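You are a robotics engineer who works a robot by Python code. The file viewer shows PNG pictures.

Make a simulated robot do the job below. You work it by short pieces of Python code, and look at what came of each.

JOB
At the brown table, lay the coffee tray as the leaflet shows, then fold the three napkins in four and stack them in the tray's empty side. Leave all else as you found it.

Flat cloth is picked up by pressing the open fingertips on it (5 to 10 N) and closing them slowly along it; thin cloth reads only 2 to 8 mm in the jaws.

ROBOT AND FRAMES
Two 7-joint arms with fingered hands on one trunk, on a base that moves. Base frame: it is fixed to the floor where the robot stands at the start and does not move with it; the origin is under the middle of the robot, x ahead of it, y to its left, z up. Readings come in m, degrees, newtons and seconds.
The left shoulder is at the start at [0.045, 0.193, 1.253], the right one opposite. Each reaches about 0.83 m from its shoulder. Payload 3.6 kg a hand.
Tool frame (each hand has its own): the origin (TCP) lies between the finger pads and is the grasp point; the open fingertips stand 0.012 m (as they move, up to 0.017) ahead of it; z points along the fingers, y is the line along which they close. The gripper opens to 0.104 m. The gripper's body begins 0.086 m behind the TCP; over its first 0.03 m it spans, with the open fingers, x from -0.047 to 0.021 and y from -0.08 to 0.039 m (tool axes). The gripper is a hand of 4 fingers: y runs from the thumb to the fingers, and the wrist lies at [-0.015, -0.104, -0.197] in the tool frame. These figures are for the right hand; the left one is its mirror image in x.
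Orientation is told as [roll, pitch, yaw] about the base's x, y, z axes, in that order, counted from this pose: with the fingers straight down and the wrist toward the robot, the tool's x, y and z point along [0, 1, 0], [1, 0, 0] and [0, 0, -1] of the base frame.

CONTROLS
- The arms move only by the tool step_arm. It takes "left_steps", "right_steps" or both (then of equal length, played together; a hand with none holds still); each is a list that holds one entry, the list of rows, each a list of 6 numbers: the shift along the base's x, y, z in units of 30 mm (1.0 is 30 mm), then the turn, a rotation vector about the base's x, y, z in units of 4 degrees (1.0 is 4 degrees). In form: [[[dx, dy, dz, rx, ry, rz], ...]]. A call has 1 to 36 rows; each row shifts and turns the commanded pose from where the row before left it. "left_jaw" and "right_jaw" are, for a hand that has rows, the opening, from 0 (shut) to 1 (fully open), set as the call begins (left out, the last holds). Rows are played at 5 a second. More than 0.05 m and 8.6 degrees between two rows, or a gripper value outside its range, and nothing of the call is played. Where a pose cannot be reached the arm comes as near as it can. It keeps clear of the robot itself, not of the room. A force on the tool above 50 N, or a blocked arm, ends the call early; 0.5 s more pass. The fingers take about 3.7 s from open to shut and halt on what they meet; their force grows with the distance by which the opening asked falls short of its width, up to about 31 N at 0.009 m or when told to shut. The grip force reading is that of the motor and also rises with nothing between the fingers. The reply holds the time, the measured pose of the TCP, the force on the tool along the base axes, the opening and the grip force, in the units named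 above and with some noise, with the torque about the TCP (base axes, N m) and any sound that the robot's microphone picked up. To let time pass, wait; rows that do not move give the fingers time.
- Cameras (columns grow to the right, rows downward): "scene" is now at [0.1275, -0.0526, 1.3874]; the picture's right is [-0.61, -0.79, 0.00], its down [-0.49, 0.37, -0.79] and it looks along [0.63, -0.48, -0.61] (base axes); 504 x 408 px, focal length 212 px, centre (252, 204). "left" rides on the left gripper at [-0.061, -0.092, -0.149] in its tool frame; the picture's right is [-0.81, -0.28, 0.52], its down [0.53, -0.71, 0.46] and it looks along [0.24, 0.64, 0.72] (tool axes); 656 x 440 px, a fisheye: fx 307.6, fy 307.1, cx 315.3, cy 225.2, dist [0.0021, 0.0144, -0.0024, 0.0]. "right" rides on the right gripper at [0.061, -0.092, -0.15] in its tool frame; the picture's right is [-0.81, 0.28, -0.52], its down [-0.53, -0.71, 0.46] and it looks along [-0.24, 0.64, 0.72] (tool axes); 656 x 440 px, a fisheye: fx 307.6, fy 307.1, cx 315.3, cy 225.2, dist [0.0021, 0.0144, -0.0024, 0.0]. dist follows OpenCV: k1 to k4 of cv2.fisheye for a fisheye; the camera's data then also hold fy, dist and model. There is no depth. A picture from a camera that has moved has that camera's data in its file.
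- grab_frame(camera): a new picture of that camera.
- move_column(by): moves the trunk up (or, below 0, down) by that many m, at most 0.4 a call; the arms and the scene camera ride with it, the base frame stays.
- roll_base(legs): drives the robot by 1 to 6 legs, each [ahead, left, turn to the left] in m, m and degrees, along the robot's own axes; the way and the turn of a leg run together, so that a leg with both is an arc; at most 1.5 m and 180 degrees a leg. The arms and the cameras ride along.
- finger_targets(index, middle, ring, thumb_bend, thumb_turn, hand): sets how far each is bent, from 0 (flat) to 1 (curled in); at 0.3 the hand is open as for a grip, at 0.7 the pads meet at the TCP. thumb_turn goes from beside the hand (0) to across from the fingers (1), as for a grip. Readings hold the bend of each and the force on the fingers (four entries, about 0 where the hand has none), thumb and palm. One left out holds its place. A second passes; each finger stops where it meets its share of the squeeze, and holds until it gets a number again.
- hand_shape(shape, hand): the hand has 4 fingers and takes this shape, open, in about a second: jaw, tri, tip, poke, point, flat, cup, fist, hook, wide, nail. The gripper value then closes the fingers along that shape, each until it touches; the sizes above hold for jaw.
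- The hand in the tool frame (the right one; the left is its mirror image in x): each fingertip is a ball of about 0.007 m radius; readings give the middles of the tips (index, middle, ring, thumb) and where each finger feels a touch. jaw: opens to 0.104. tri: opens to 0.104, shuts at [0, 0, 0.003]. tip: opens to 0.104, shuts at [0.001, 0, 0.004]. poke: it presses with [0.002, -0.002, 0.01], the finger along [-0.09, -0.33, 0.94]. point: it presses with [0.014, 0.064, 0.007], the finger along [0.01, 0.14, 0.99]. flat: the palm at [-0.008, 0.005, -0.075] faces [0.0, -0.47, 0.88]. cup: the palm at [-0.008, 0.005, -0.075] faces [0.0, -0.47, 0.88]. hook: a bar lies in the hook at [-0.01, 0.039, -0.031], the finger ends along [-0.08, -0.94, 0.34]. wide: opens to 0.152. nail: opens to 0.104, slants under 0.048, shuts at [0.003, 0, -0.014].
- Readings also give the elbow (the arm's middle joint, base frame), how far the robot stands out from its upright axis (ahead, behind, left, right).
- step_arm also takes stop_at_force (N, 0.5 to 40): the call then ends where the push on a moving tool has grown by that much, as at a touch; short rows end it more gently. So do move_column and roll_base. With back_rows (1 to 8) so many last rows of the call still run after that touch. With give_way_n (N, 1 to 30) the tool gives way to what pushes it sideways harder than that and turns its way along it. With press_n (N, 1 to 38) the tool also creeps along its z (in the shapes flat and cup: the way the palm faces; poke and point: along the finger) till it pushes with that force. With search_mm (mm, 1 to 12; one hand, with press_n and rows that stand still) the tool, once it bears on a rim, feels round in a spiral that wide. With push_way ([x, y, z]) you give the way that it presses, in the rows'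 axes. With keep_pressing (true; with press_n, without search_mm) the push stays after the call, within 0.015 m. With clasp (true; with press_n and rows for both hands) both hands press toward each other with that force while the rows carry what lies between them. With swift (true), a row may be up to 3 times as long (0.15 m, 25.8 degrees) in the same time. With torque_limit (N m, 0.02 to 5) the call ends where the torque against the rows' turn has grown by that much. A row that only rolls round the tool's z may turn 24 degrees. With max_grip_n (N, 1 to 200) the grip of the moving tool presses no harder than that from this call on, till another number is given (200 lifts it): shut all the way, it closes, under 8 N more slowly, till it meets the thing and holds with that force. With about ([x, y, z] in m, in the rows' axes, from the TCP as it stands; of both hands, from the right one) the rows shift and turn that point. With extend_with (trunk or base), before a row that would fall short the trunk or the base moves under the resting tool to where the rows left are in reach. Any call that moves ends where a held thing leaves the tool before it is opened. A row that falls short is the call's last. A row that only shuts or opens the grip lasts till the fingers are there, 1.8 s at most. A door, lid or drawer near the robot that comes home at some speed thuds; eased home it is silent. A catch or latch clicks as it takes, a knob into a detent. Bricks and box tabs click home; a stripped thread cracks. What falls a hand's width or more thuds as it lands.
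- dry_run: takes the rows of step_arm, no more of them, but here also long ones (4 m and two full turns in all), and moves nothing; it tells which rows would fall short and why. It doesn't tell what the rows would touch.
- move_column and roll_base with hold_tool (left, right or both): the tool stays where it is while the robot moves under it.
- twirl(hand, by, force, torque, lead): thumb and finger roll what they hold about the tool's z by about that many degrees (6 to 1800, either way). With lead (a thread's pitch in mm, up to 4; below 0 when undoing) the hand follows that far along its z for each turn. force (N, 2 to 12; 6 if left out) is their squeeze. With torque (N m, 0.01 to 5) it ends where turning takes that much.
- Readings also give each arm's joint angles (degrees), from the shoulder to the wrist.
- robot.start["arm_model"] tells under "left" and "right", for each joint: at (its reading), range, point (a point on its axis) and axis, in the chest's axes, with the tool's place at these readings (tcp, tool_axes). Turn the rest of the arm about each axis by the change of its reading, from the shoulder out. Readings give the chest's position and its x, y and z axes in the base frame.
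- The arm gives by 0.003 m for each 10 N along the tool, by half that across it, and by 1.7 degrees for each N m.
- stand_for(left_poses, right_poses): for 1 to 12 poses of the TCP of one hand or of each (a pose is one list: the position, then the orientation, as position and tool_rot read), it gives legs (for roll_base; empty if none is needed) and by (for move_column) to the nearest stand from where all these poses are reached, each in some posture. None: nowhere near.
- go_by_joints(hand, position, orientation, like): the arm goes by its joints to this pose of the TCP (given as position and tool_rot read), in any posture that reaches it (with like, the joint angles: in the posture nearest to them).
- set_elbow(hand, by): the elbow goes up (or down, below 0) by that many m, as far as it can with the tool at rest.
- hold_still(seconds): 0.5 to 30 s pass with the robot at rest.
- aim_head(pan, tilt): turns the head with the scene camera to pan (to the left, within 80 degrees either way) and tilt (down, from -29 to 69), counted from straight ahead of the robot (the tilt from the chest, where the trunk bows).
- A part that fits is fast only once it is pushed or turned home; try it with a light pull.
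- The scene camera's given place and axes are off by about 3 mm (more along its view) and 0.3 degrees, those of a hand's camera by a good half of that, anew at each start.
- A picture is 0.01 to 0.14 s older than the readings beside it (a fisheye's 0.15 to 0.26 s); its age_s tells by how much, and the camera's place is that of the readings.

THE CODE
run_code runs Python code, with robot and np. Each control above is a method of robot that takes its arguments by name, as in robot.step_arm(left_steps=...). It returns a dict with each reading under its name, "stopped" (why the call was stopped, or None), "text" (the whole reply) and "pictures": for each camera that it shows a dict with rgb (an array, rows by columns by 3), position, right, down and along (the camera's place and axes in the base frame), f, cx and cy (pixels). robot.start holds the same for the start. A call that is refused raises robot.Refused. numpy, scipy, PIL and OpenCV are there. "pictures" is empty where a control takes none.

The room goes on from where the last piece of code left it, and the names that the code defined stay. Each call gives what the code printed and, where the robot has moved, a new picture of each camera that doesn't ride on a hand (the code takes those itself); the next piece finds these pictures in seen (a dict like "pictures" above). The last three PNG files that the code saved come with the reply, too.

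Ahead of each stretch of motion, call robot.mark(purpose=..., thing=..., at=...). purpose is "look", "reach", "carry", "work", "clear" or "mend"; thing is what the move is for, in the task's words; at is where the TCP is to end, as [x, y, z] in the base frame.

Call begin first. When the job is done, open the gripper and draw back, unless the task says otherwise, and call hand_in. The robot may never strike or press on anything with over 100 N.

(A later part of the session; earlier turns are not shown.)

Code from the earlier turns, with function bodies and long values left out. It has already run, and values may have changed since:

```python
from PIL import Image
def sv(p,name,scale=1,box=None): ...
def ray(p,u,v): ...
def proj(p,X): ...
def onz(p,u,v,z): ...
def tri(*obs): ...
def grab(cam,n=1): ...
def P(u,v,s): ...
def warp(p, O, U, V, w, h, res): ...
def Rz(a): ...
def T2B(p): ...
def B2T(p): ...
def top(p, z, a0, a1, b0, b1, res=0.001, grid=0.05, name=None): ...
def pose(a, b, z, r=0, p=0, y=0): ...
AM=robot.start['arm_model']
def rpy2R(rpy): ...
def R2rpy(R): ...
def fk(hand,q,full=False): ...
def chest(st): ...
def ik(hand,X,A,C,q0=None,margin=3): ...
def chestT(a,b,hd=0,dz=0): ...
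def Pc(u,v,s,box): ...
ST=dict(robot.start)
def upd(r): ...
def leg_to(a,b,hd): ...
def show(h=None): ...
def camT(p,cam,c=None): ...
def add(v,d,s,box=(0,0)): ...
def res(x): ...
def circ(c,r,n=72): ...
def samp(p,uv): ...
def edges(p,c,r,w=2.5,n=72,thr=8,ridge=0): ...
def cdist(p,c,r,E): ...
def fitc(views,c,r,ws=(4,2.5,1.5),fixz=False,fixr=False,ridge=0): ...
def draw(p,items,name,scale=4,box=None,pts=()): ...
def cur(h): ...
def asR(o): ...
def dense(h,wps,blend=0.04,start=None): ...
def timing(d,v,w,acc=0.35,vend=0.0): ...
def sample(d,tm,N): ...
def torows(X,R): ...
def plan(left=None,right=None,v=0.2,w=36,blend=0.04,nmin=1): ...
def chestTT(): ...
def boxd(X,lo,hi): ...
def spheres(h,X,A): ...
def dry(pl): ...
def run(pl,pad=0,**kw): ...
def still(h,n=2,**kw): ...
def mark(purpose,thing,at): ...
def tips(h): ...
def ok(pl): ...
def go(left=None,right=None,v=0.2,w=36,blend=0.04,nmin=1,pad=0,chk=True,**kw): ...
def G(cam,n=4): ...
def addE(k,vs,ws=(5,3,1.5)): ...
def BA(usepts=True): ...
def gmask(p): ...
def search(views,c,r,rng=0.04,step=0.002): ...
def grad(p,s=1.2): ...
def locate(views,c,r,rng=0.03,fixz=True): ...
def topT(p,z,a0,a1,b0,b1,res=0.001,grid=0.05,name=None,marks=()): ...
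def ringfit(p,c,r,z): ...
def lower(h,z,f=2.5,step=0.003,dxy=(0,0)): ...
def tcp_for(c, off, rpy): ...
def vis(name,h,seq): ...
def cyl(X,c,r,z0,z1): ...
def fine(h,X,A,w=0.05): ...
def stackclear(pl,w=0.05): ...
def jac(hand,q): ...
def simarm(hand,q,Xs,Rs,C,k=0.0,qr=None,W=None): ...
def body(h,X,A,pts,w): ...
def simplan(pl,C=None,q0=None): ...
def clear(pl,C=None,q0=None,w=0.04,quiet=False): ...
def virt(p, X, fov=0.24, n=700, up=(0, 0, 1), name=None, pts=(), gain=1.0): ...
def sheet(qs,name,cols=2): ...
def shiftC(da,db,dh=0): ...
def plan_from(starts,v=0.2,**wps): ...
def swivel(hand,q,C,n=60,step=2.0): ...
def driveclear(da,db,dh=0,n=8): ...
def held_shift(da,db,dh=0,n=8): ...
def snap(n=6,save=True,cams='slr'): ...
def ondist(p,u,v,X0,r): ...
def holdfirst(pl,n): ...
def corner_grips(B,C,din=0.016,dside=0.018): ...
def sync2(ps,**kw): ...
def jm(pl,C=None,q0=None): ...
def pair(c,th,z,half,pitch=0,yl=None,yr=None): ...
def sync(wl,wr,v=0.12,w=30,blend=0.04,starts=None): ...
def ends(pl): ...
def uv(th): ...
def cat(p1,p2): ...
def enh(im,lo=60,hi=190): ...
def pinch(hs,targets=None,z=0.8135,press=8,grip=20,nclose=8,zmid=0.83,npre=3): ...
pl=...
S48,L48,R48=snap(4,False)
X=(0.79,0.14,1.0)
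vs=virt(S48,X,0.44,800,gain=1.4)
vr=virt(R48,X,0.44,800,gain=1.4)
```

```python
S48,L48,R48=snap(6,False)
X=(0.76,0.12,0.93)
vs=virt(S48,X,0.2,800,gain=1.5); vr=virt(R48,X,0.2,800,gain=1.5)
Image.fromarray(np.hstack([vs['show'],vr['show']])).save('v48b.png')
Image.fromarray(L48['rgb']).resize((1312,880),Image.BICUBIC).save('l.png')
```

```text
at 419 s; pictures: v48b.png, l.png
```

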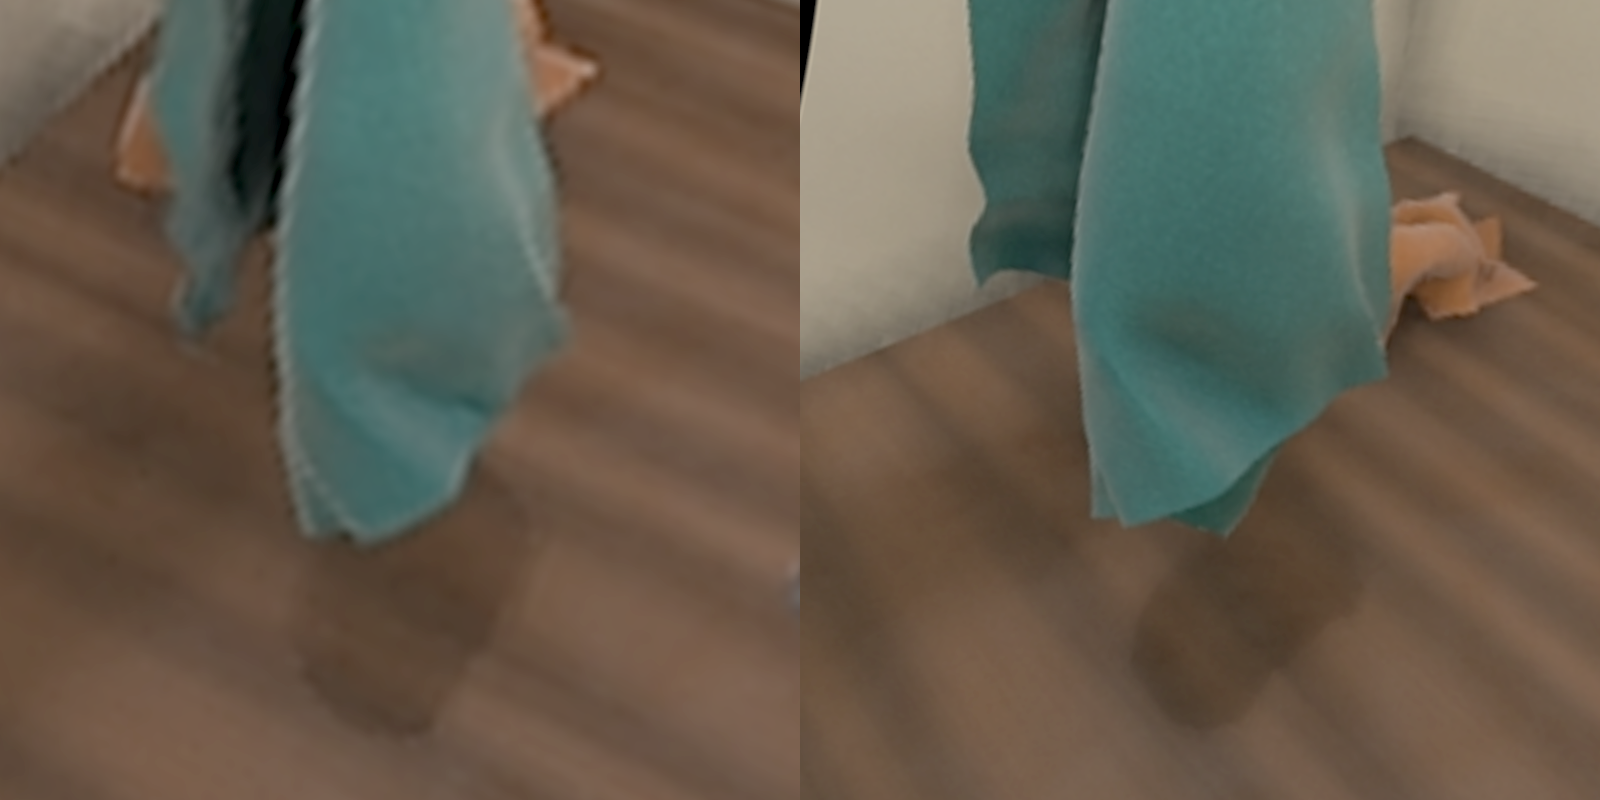

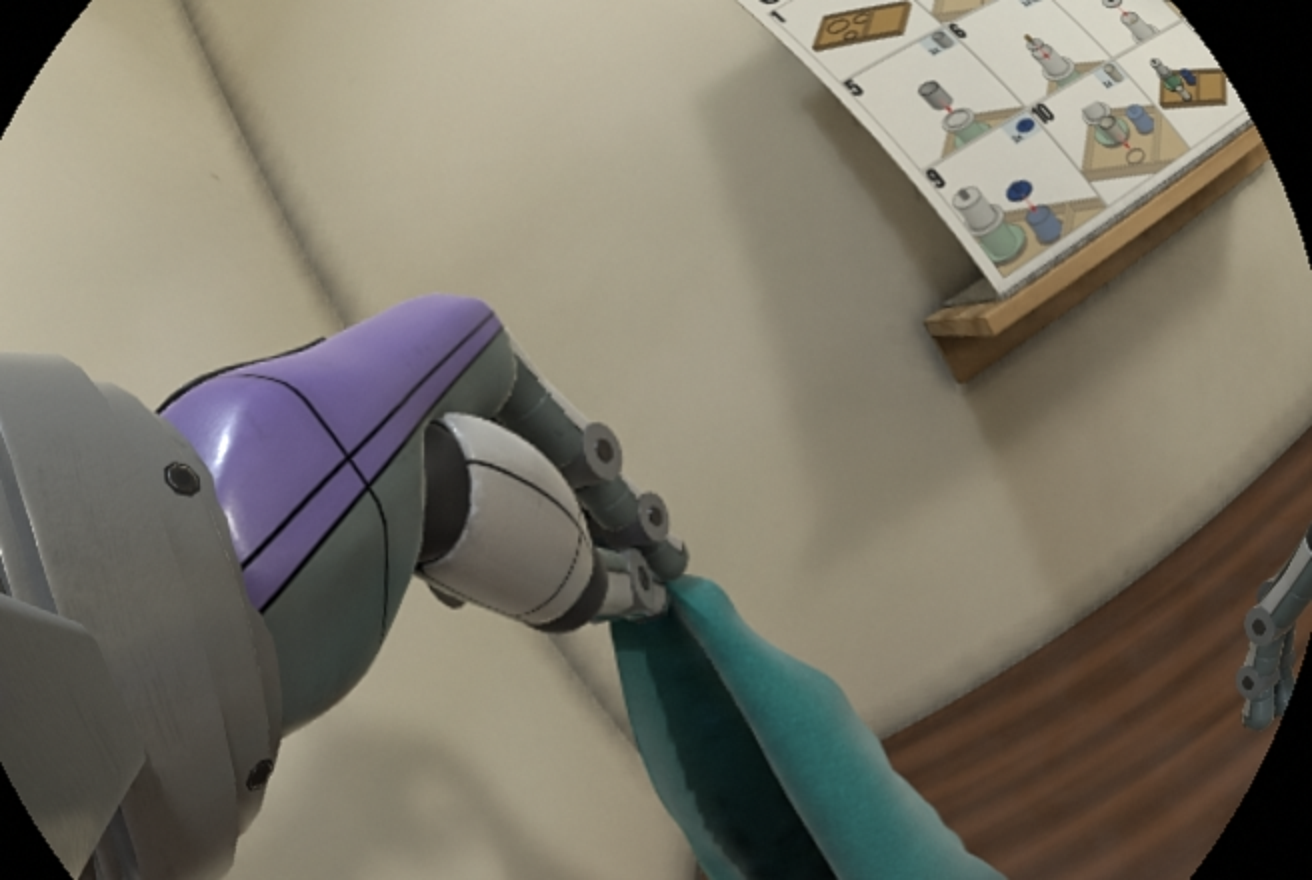

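```python
D=cur('left')[0]
def tr(a,b,name):
    X,res=tri((vs,*a),(vr,*b)); print(name,X.round(4),res,'dist to grasp %.3f'%np.linalg.norm(X-D)); return X
T1=tr((308,538),(293,518),'T1');T2=tr((362,545),(326,527),'T2');T4=tr((567,340),(586,375),'T4');T5=tr((195,345),(178,287),'T5')
# epipolar helper: for point in vr find the line in vs
def epi(pa,u,v,pb,ds):
    o,d=ray(pa,u,v); return [(round(t,3),(o+d*t).round(3).tolist(),np.round(proj(pb,o+d*t)).tolist()) for t in ds]
for nm,uv_ in [('T3',(427,535)),('hem1',(272,280)),('hem0',(306,0)),('bot',(440,485)),('bot2',(525,405)),('hem2',(290,420))]:
    print(nm); 
    for e_ in epi(vr,*uv_,vs,np.arange(0.21,0.36,0.015)): print('  ',e_)
```

```text
T1 [0.7328 0.1309 0.8967] [0.0004, 0.0004] dist to grasp 0.270
T2 [0.7317 0.1138 0.9071] [0.0005, 0.0005] dist to grasp 0.262
T4 [0.7933 0.0906 0.9393] [0.001, 0.001] dist to grasp 0.228
T5 [0.7217 0.1537 0.9633] [0.0013, 0.0013] dist to grasp 0.208
T3
   (np.float64(0.21), [0.724, 0.066, 0.95], [520.0, 527.0])
   (np.float64(0.225), [0.731, 0.074, 0.939], [504.0, 525.0])
   (np.float64(0.24), [0.738, 0.082, 0.928], [488.0, 524.0])
   (np.float64(0.255), [0.744, 0.089, 0.917], [472.0, 523.0])
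   (np.float64(0.27), [0.751, 0.097, 0.906], [458.0, 522.0])
   (np.float64(0.285), [0.757, 0.105, 0.895], [444.0, 521.0])
   (np.float64(0.3), [0.764, 0.113, 0.884], [431.0, 520.0])
   (np.float64(0.315), [0.77, 0.121, 0.873], [418.0, 519.0])
   (np.float64(0.33), [0.777, 0.128, 0.862], [406.0, 518.0])
   (np.float64(0.345), [0.784, 0.136, 0.851], [394.0, 517.0])
hem1
   (np.float64(0.21), [0.72, 0.109, 0.988], [350.0, 352.0])
   (np.float64(0.225), [0.726, 0.119, 0.98], [325.0, 343.0])
   (np.float64(0.24), [0.732, 0.13, 0.972], [301.0, 334.0])
   (np.float64(0.255), [0.739, 0.141, 0.964], [278.0, 326.0])
   (np.float64(0.27), [0.745, 0.152, 0.955], [256.0, 318.0])
   (np.float64(0.285), [0.751, 0.163, 0.947], [235.0, 310.0])
   (np.float64(0.3), [0.757, 0.174, 0.939], [215.0, 303.0])
   (np.float64(0.315), [0.764, 0.184, 0.93], [196.0, 296.0])
   (np.float64(0.33), [0.77, 0.195, 0.922], [178.0, 289.0])
   (np.float64(0.345), [0.776, 0.206, 0.914], [160.0, 282.0])
hem0
   (np.float64(0.21), [0.74, 0.123, 1.033], [342.0, 125.0])
   (np.float64(0.225), [0.748, 0.134, 1.028], [316.0, 104.0])
   (np.float64(0.24), [0.756, 0.146, 1.023], [291.0, 85.0])
   (np.float64(0.255), [0.763, 0.158, 1.018], [267.0, 66.0])
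   (np.float64(0.27), [0.771, 0.17, 1.013], [244.0, 49.0])
   (np.float64(0.285), [0.779, 0.182, 1.008], [222.0, 32.0])
   (np.float64(0.3), [0.787, 0.193, 1.003], [201.0, 15.0])
   (np.float64(0.315), [0.794, 0.205, 0.998], [181.0, -0.0])
   (np.float64(0.33), [0.802, 0.217, 0.993], [161.0, -16.0])
   (np.float64(0.345), [0.81, 0.229, 0.988], [142.0, -30.0])
bot
   (np.float64(0.21), [0.731, 0.07, 0.957], [520.0, 483.0])
   (np.float64(0.225), [0.738, 0.078, 0.946], [504.0, 480.0])
   (np.float64(0.24), [0.745, 0.086, 0.936], [488.0, 477.0])
   (np.float64(0.255), [0.752, 0.094, 0.925], [472.0, 474.0])
   (np.float64(0.27), [0.759, 0.102, 0.915], [458.0, 471.0])
   (np.float64(0.285), [0.766, 0.11, 0.904], [444.0, 469.0])
   (np.float64(0.3), [0.773, 0.118, 0.894], [431.0, 466.0])
   (np.float64(0.315), [0.78, 0.126, 0.883], [418.0, 464.0])
   (np.float64(0.33), [0.787, 0.134, 0.873], [406.0, 461.0])
   (np.float64(0.345), [0.794, 0.143, 0.862], [394.0, 459.0])
bot2
   (np.float64(0.21), [0.749, 0.067, 0.969], [573.0, 400.0])
   (np.float64(0.225), [0.758, 0.075, 0.96], [558.0, 393.0])
   (np.float64(0.24), [0.766, 0.083, 0.95], [544.0, 386.0])
   (np.float64(0.255), [0.774, 0.091, 0.94], [531.0, 380.0])
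   (np.float64(0.27), [0.783, 0.099, 0.931], [519.0, 374.0])
   (np.float64(0.285), [0.791, 0.107, 0.921], [507.0, 368.0])
   (np.float64(0.3), [0.799, 0.115, 0.911], [495.0, 363.0])
   (np.float64(0.315), [0.808, 0.122, 0.902], [485.0, 358.0])
   (np.float64(0.33), [0.816, 0.13, 0.892], [474.0, 353.0])
   (np.float64(0.345), [0.825, 0.138, 0.882], [464.0, 348.0])
hem2
   (np.float64(0.21), [0.713, 0.094, 0.967], [389.0, 464.0])
   (np.float64(0.225), [0.718, 0.104, 0.957], [366.0, 460.0])
   (np.float64(0.24), [0.724, 0.113, 0.947], [344.0, 456.0])
   (np.float64(0.255), [0.73, 0.123, 0.937], [323.0, 452.0])
   (np.float64(0.27), [0.736, 0.133, 0.928], [303.0, 448.0])
   (np.float64(0.285), [0.741, 0.143, 0.918], [284.0, 445.0])
   (np.float64(0.3), [0.747, 0.153, 0.908], [266.0, 442.0])
   (np.float64(0.315), [0.753, 0.162, 0.898], [249.0, 439.0])
   (np.float64(0.33), [0.758, 0.172, 0.888], [232.0, 436.0])
   (np.float64(0.345), [0.764, 0.182, 0.878], [216.0, 433.0])
at 419 s; pictures: none, as the robot has not moved
```

```python
S49,L49,R49=snap(6,False)
X=(0.735,0.15,0.99)
vs=virt(S49,X,0.16,800,gain=1.7); vr=virt(R49,X,0.16,800,gain=1.7)
Image.fromarray(np.hstack([vs['show'],vr['show']])).save('v49.png')
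vl=virt(L49,(0.77,0.15,1.1),0.2,800,gain=1.7); vs2=virt(S49,(0.77,0.15,1.1),0.2,800,gain=1.7)
Image.fromarray(np.hstack([vs2['show'],vl['show']])).save('v49b.png')
print(AM['right']['range'])
```

```text
[[-66.0, 170.0], [-23.0, 147.0], [-147.0, 147.0], [2.0, 144.0], [-164.0, 164.0], [-115.0, 115.0], [-172.0, 172.0]]
at 419 s; pictures: v49.png, v49b.png
```

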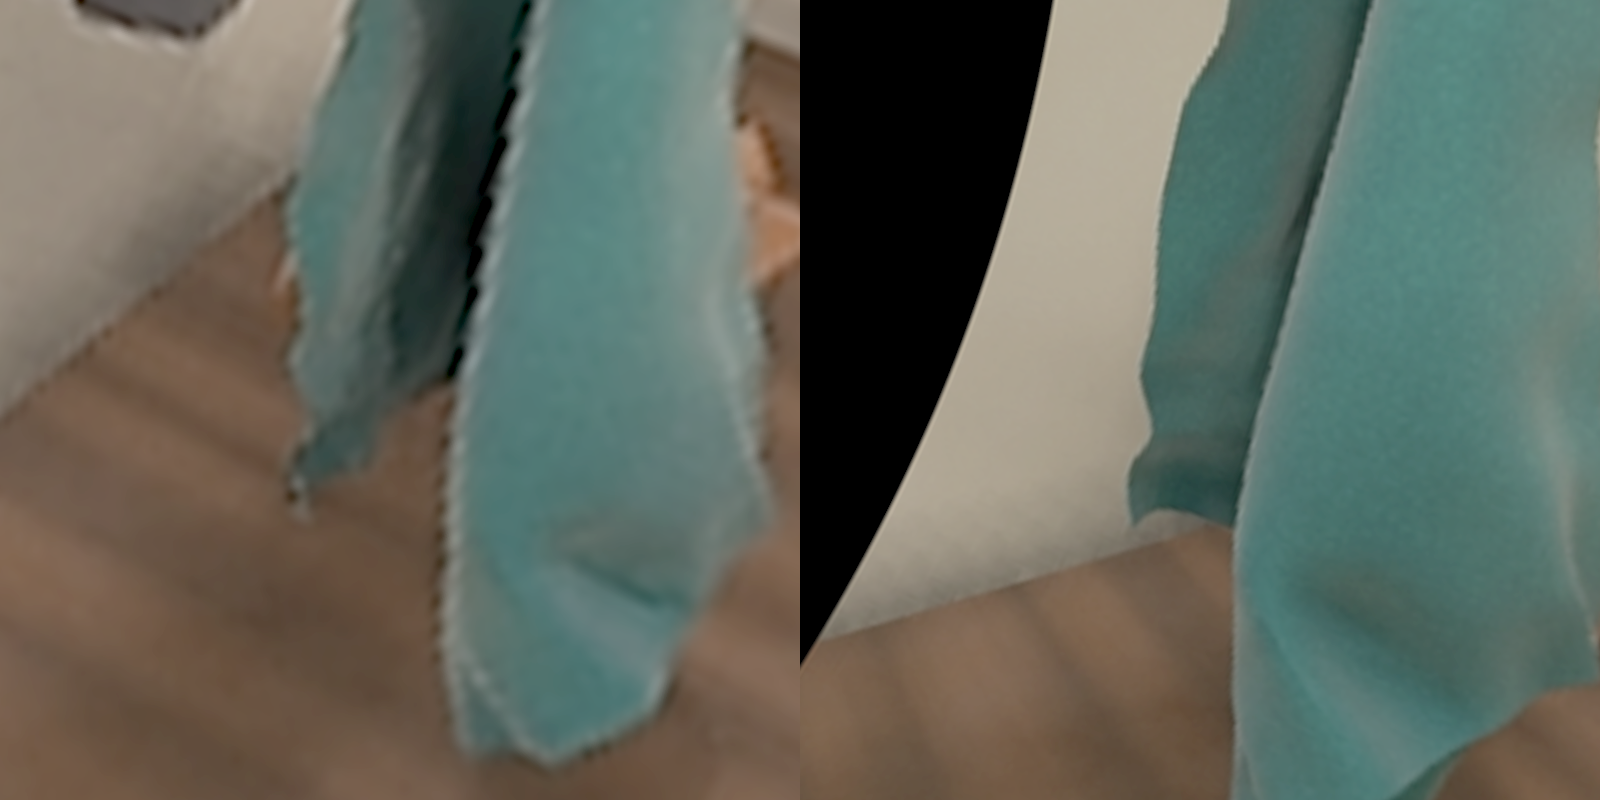

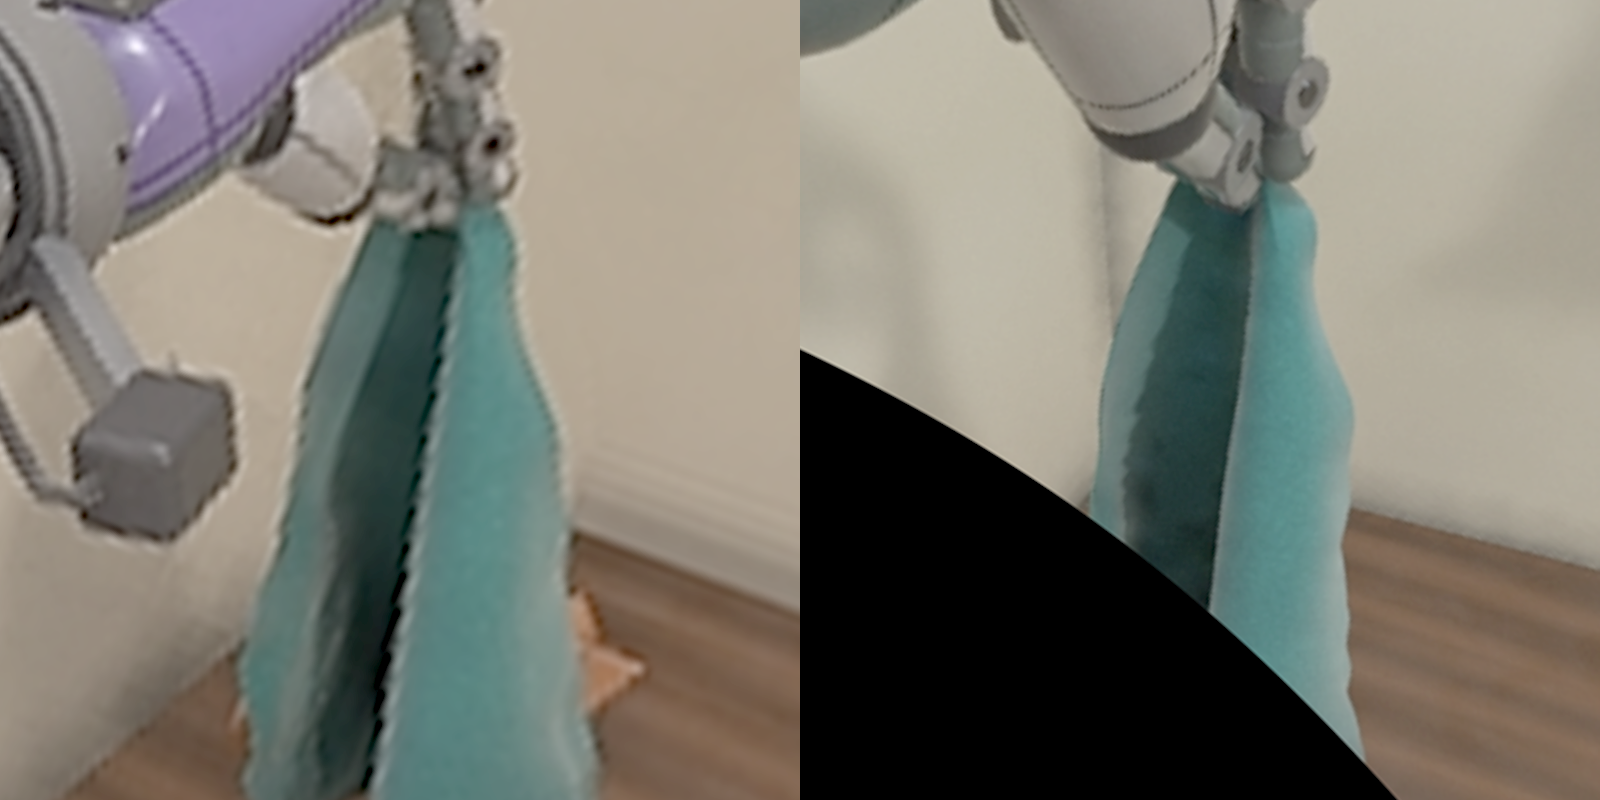

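```python
def curve3(pa,ca,pb,cb):
    from scipy.interpolate import interp1d
    cb=np.array(cb,float); t=np.r_[0,np.cumsum(np.linalg.norm(np.diff(cb,axis=0),axis=1))]; tt=np.linspace(0,t[-1],300); cbs=np.stack([np.interp(tt,t,cb[:,j]) for j in range(2)],1)
    out=[]
    for u in ca:
        best=min(((tri((pa,*u),(pb,*w)),w) for w in cbs),key=lambda x:x[0][1][0]+1e-9*x[1][1])
        out.append(best[0][0]); print(u,best[1].round(),best[0][0].round(4),best[0][1])
    return np.array(out)
print('T5',tri((vs,303,516),(vr,333,526)))
print('hem'); hem=curve3(vr,[(385,105),(358,250),(342,375),(350,432),(328,485)],vs,[(355,0),(320,95),(292,205),(300,320),(292,375),(312,425),(290,480),(303,516)])
print('fold'); fo=curve3(vr,[(545,100),(500,270),(465,390),(440,500),(433,600)],vs,[(535,0),(505,170),(475,320),(455,420),(443,560),(445,650),(462,745)])
print('bottom'); bo=curve3(vr,[(360,511),(395,514),(432,527)],vs,[(310,485),(365,465),(385,415),(450,378)])
```

```text
T5 (array([0.7288, 0.1709, 0.9495]), [0.0002, 0.0002])
hem
(385, 105) [316. 112.] [0.7473 0.1796 1.0411] [0.0, 0.0]
(358, 250) [295. 245.] [0.7414 0.1812 1.0103] [0.0, 0.0]
(342, 375) [293. 368.] [0.7352 0.1776 0.9834] [0.0, 0.0]
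(350, 432) [310. 420.] [0.7347 0.1731 0.9714] [0.0, 0.0]
(328, 485) [292. 476.] [0.7296 0.1744 0.9585] [0.0001, 0.0001]
fold
(545, 100) [514. 117.] [0.7607 0.1421 1.0489] [0.0001, 0.0001]
(500, 270) [486. 266.] [0.7524 0.142  1.0174] [0.0001, 0.0001]
(465, 390) [464. 377.] [0.7449 0.1415 0.9937] [0.0, 0.0]
(440, 500) [450. 477.] [0.7392 0.1404 0.9706] [0.0001, 0.0001]
(433, 600) [443. 565.] [0.7381 0.141  0.9455] [0.0001, 0.0001]
bottom
(360, 511) [311. 485.] [0.7384 0.1764 0.9477] [0.0, 0.0]
(395, 514) [341. 474.] [0.7469 0.1748 0.9453] [0.0, 0.0]
(432, 527) [361. 466.] [0.7593 0.1789 0.9353] [0.0, 0.0]
at 419 s; pictures: none, as the robot has not moved
```

```python
for t,yw in [(62,98),(50,98),(50,92),(70,98)]:
    rp=(-t,0,yw); A=np.array(rpy2R(rp)); g=np.array([0.7485,0.177,0.968]); zt=A[:,2]
    pre=g-np.array([np.cos(np.radians(8)),np.sin(np.radians(8)),-0.25])*0.05
    wr=[((0.69,0.05,0.985),(-10,-5,50)),((0.675,0.14,0.99),(-t*0.85,0,yw-8)),(pre,rp)]
    pl=sync(None,wr,v=0.12,w=40)
    print(t,yw,zt.round(2),pre.round(3)); w_,ap,q=clear(pl); print(jm(pl),ok(pl))
    pl2=sync(None,[(g,rp)],v=0.05,starts={'right':(pre,A)}); clear(pl2,q0=q)
```

```text
62 98 [ 0.87  0.12 -0.47] [0.699 0.17  0.98 ]
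right 18 rows; near: {} jmargin 16 (j2 row 18) end el [ 0.6  -0.23  1.17] q [  95.   -7. -109.   95.    0.  -55.   21.]
arms apart 0.013 (11, 'hand', 'hand')
{'right': 16.0} True
right 7 rows; near: {} jmargin 15 (j2 row 7) end el [ 0.6  -0.22  1.17] q [  95.   -8. -109.   83.    1.  -44.   21.]
arms apart 0.042 (0, 'fore', 'hand')
50 98 [ 0.76  0.11 -0.64] [0.699 0.17  0.98 ]
right 17 rows; near: {} jmargin 17 (j2 row 17) end el [ 0.6  -0.24  1.18] q [  96.   -6. -103.   93.   18.  -50.   13.]
arms apart 0.002 (14, 'hand', 'hand')
{'right': 17.0} True
right 7 rows; near: {} jmargin 15 (j2 row 7) end el [ 0.6  -0.23  1.18] q [  96.   -8. -104.   81.   22.  -39.    9.]
arms apart 0.006 (3, 'hand', 'hand')
50 92 [ 0.77  0.03 -0.64] [0.699 0.17  0.98 ]
right 16 rows; near: {} jmargin 15 (j2 row 16) end el [ 0.6  -0.22  1.18] q [  96.   -8. -103.   92.   17.  -56.   18.]
arms apart -0.001 (12, 'hand', 'hand')
{'right': 15.0} True
right 7 rows; near: {} jmargin 13 (j2 row 7) end el [ 0.6  -0.21  1.18] q [  96.  -10. -104.   80.   19.  -46.   15.]
arms apart 0.005 (4, 'hand', 'hand')
70 98 [ 0.93  0.13 -0.34] [0.699 0.17  0.98 ]
right 18 rows; near: {} jmargin 14 (j2 row 18) end el [ 0.59 -0.22  1.17] q [  95.   -9. -114.   94.  -10.  -59.   26.]
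arms apart 0.016 (10, 'hand', 'hand')
{'right': 14.0} True
right 7 rows; near: {} jmargin 14 (j2 row 7) end el [ 0.59 -0.22  1.16] q [  94.   -9. -114.   83.  -11.  -49.   28.]
at 419 s; pictures: scene
```

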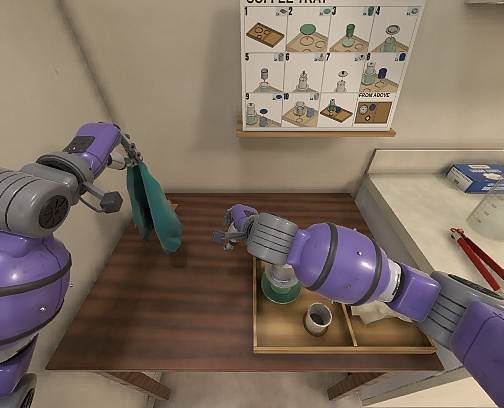

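```python
t,yw=66,98
rp=(-t,0,yw); A=np.array(rpy2R(rp)); g=np.array([0.7485,0.177,0.968]); pre=np.array([0.697,0.171,0.975])
best=None
for w1,r1,w2,r2 in [((0.69,0.03,0.955),(-15,-5,45),(0.675,0.125,0.965),(-56,0,88)),((0.70,0.02,0.95),(-20,-5,50),(0.68,0.115,0.96),(-60,0,92)),((0.705,0.02,0.95),(-25,0,55),(0.685,0.11,0.96),(-62,0,95))]:
    p_=sync(None,[(w1,r1),(w2,r2),(pre,rp)],v=0.12,w=40); w_,ap,q=clear(p_); 
    if best is None or min(w_,ap)>best[0]: best=(min(w_,ap),p_)
pl=best[1]; print(best[0],jm(pl),ok(pl))
if best[0]>0.022 and ok(pl):
    mark('reach','teal napkin: second corner',g)
    run(pl,pad=2,right_jaw=0.3); show('right')
    S50,L50,R50=snap(4,True)
```

```text
right 18 rows; near: {} jmargin 15 (j2 row 18) end el [ 0.6  -0.22  1.17] q [  94.   -8. -112.   94.   -5.  -57.   25.]
arms apart 0.039 (9, 'hand', 'hand')
right 19 rows; near: {} jmargin 15 (j2 row 19) end el [ 0.59 -0.22  1.16] q [  93.   -8. -111.   94.   -6.  -57.   24.]
arms apart 0.049 (19, 'fore', 'hand')
right 20 rows; near: {} jmargin 15 (j2 row 20) end el [ 0.59 -0.23  1.16] q [  93.   -8. -111.   94.   -6.  -57.   23.]
arms apart 0.039 (10, 'hand', 'hand')
0.04919579861297321 {'right': 15.0} True
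['left_mean force: [0.5, -0.21, -0.05]', 'right_mean force: [0.22, -0.12, -0.08]', "right joints allow a turn about the tool's z of: [90.0, -50.0]"]
right T [0.6977 0.1711 0.9753] [-66.    0.1  97.9] w 0.0328 gf 0.1 F [ 0.1 -0.2 -0.1] ff [0.0, 0.0, 0.0, 0.0, 0.1, 0.1] el [ 0.581 -0.237  1.122] q [84.8, -5.2, -103.0, 94.0, -7.5, -55.7, 11.8]
base [ 0.2584 -0.1005] 0.0 chest [ 0.284  -0.1017  1.2608] t 423.8 stop None
at 424 s; pictures: scene, s.png, l.png, r.png
```

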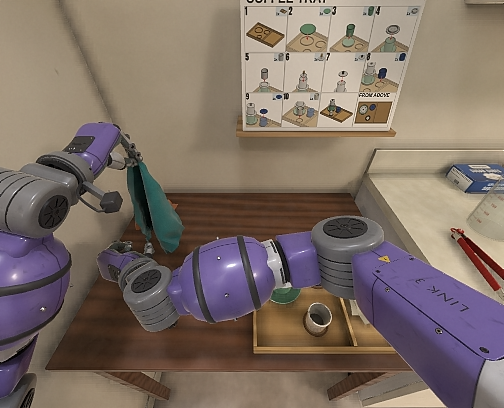

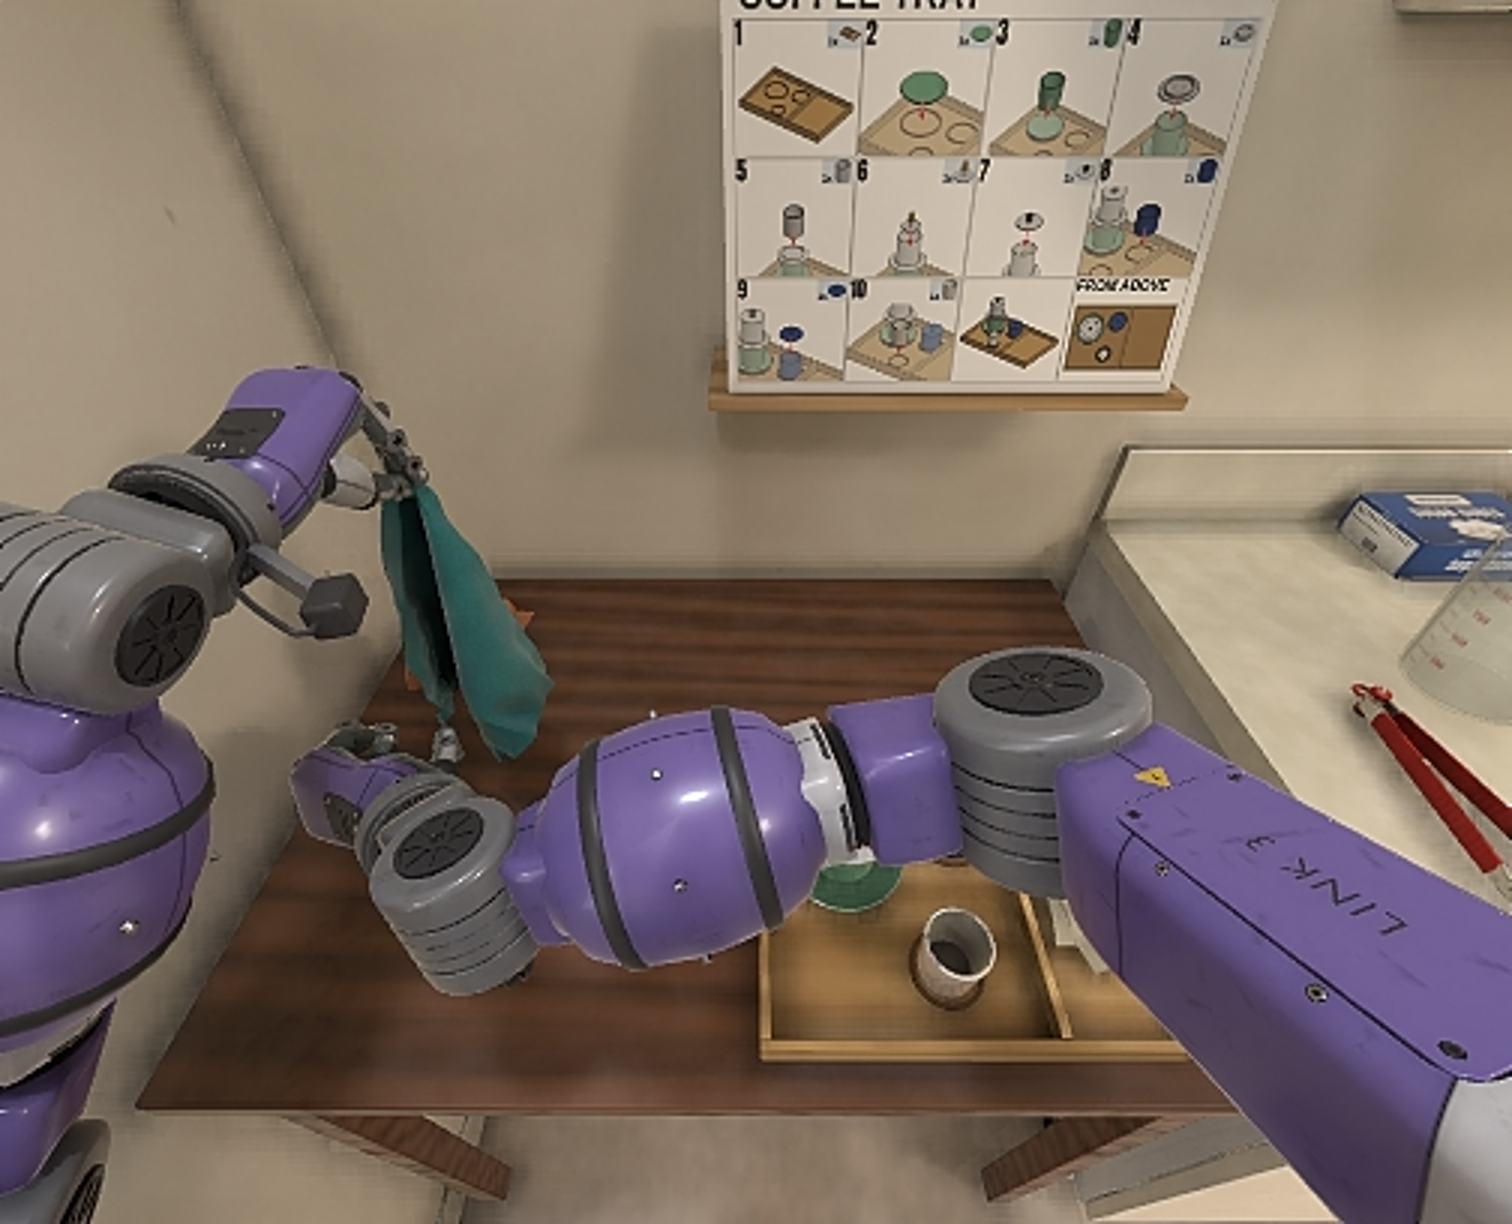

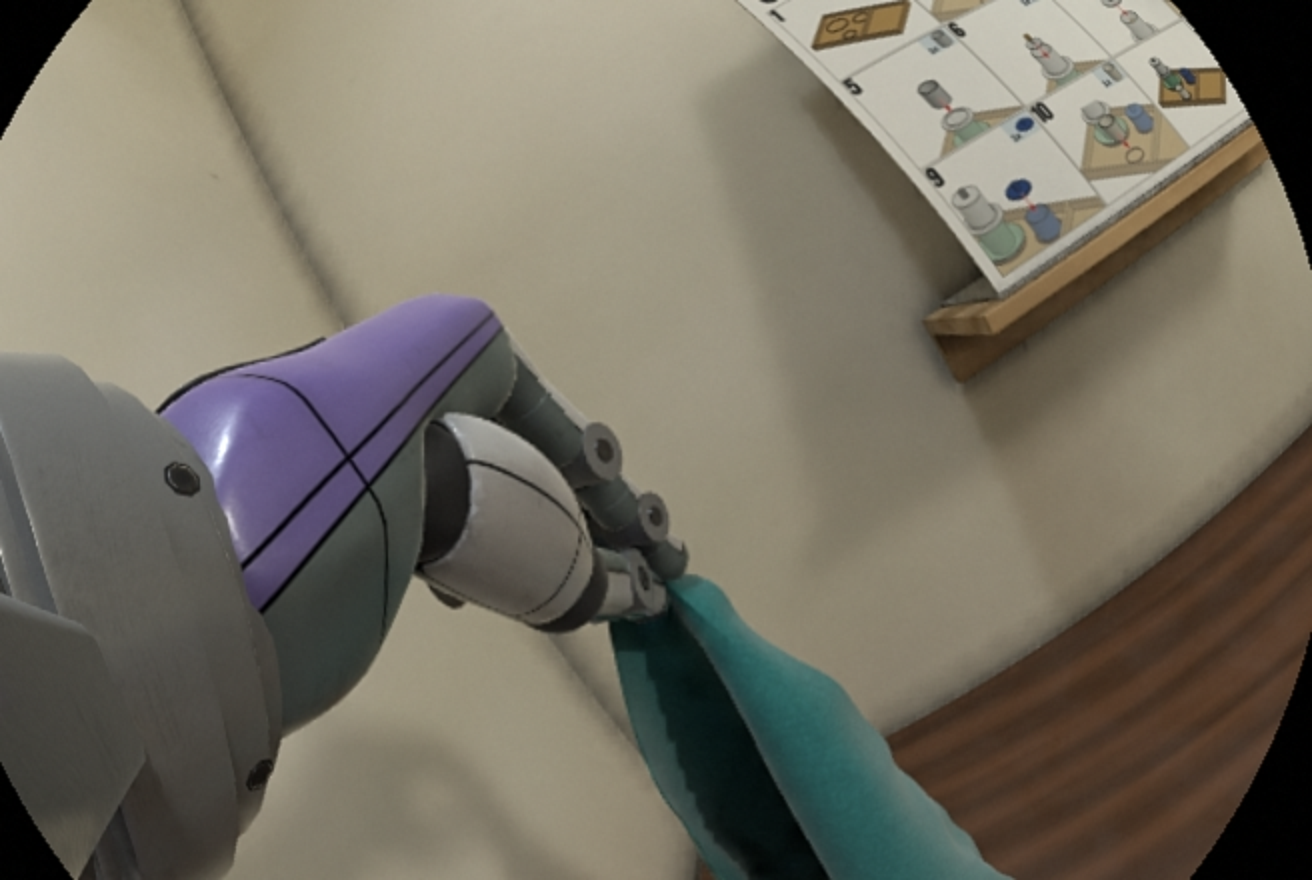

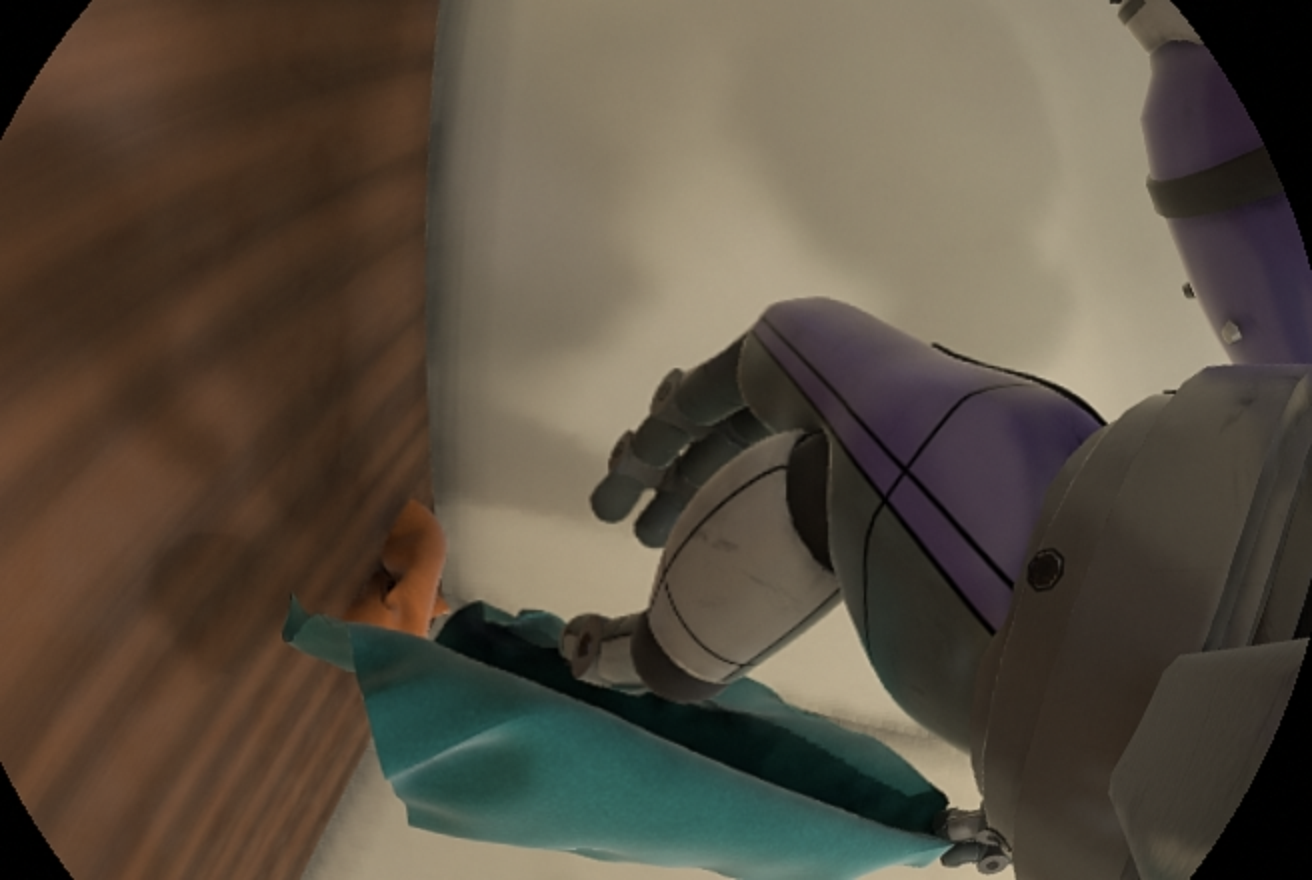

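```python
upd(robot.hold_still(seconds=8))
ims=[]
for i in range(4):
    upd(robot.hold_still(seconds=0.5+0.13*i))
    S_=camT(grab('scene',1),'scene'); ims.append(virt(S_,(0.735,0.15,0.98),0.16,400,gain=1.6,pts=[(0.7288,0.1709,0.9495)])['show'])
Image.fromarray(np.hstack(ims)).save('sw.png')
S51,L51,R51=snap(4,False)
X=(0.735,0.15,0.97)
vs=virt(S51,X,0.16,800,gain=1.7); vr=virt(R51,X,0.16,800,gain=1.7)
Image.fromarray(np.hstack([vs['show'],vr['show']])).save('v51.png'); print(ST['time'] if 'time' in ST else '')
```

```text
at 435 s; pictures: scene, sw.png, v51.png
```

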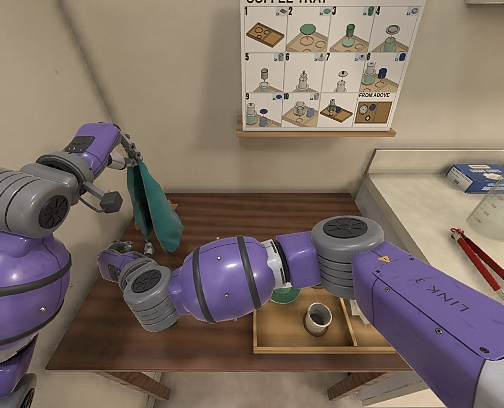

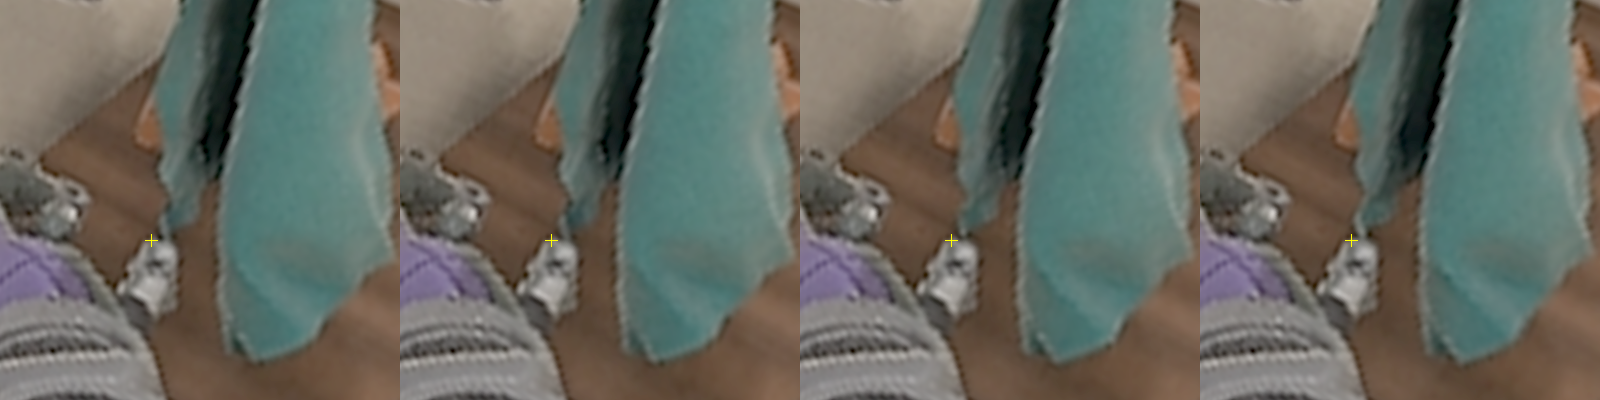

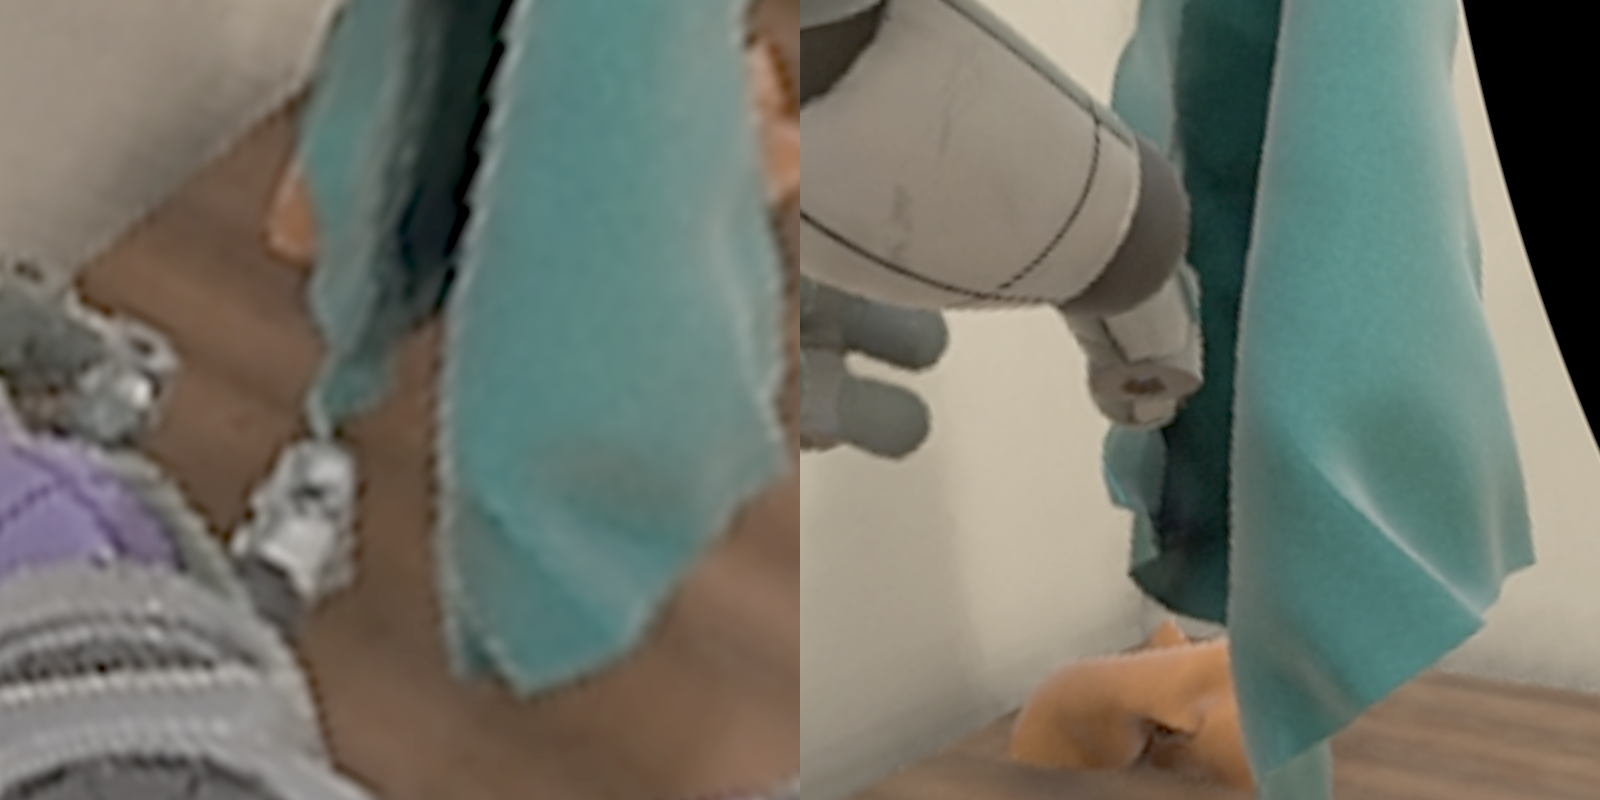

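```python
print('T5',tri((vs,322,432),(vr,330,510)))
print('hem'); hem=curve3(vr,[(316,80),(306,440),(305,470)],vs,[(345,0),(300,150),(320,230),(310,300),(330,350),(312,405),(322,432)])
print('fold'); fo=curve3(vr,[(470,100),(445,300),(436,420),(432,550)],vs,[(515,0),(485,170),(455,320),(443,420),(440,520),(455,670)])
print('bottom'); bo=curve3(vr,[(335,530),(330,575),(370,605),(425,623)],vs,[(330,415),(380,400),(392,350),(440,305)])
print(tips('right').round(4))
```

```text
T5 (array([0.7375, 0.1699, 0.9464]), [0.0019, 0.0019])
hem
(316, 80) [324.  71.] [0.7426 0.1737 1.0373] [0.0, 0.0]
(306, 440) [324. 334.] [0.7499 0.1811 0.9594] [0.0, 0.0]
(305, 470) [326. 340.] [0.7551 0.1847 0.9518] [0.0, 0.0]
fold
(470, 100) [499.  91.] [0.7607 0.1458 1.0341] [0.0, 0.0]
(445, 300) [467. 261.] [0.7579 0.1503 0.9908] [0.0, 0.0]
(436, 420) [448. 379.] [0.7498 0.1488 0.965 ] [0.0, 0.0]
(432, 550) [441. 478.] [0.7479 0.1488 0.9375] [0.0, 0.0]
bottom
(335, 530) [356. 407.] [0.7529 0.1753 0.9388] [0.0, 0.0]
(330, 575) [359. 406.] [0.7643 0.1833 0.9253] [0.0, 0.0]
(370, 605) [440. 305.] [0.8216 0.2027 0.9025] [0.0, 0.0]
(425, 623) [440. 305.] [0.8251 0.1952 0.8997] [0.0086, 0.0086]
[[0.6944 0.1929 0.9648]
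 [0.7014 0.1943 0.9814]
 [0.6586 0.1583 1.0203]
 [0.7031 0.148  0.9739]]
at 435 s; pictures: none, as the robot has not moved
```

```python
g=np.array([0.757,0.1825,0.964])
pl=sync(None,[((0.725,0.1745,0.969),None),(g,None)],v=0.05,blend=0.01); clear(pl)
mark('reach','teal napkin: second corner',g)
run(pl,pad=1); show('right')
S52,L52,R52=snap(3,False)
X=(0.745,0.165,0.965)
vs=virt(S52,X,0.14,800,gain=1.7); vr=virt(R52,X,0.14,800,gain=1.7)
Image.fromarray(np.hstack([vs['show'],vr['show']])).save('v52.png')
```

```text
right 8 rows; near: {} jmargin 15 (j2 row 8) end el [ 0.58 -0.22  1.13] q [  86.   -8. -102.   80.   -6.  -43.   12.]
arms apart 0.049 (0, 'fore', 'hand')
["right joints allow a turn about the tool's z of: [70.0, -50.0]"]
right T [0.7571 0.1826 0.9639] [-65.9   0.1  97.9] w 0.0328 gf 0.1 F [ 0.4 -0.1 -0.4] ff [0.0, 0.0, 0.0, 0.1, 0.0, 0.1] el [ 0.566 -0.23   1.095] q [78.1, -6.6, -93.0, 79.6, -6.9, -42.4, 0.2]
base [ 0.2584 -0.1005] 0.0 chest [ 0.2841 -0.1018  1.2607] t 436.6 stop None
at 437 s; pictures: scene, v52.png
```

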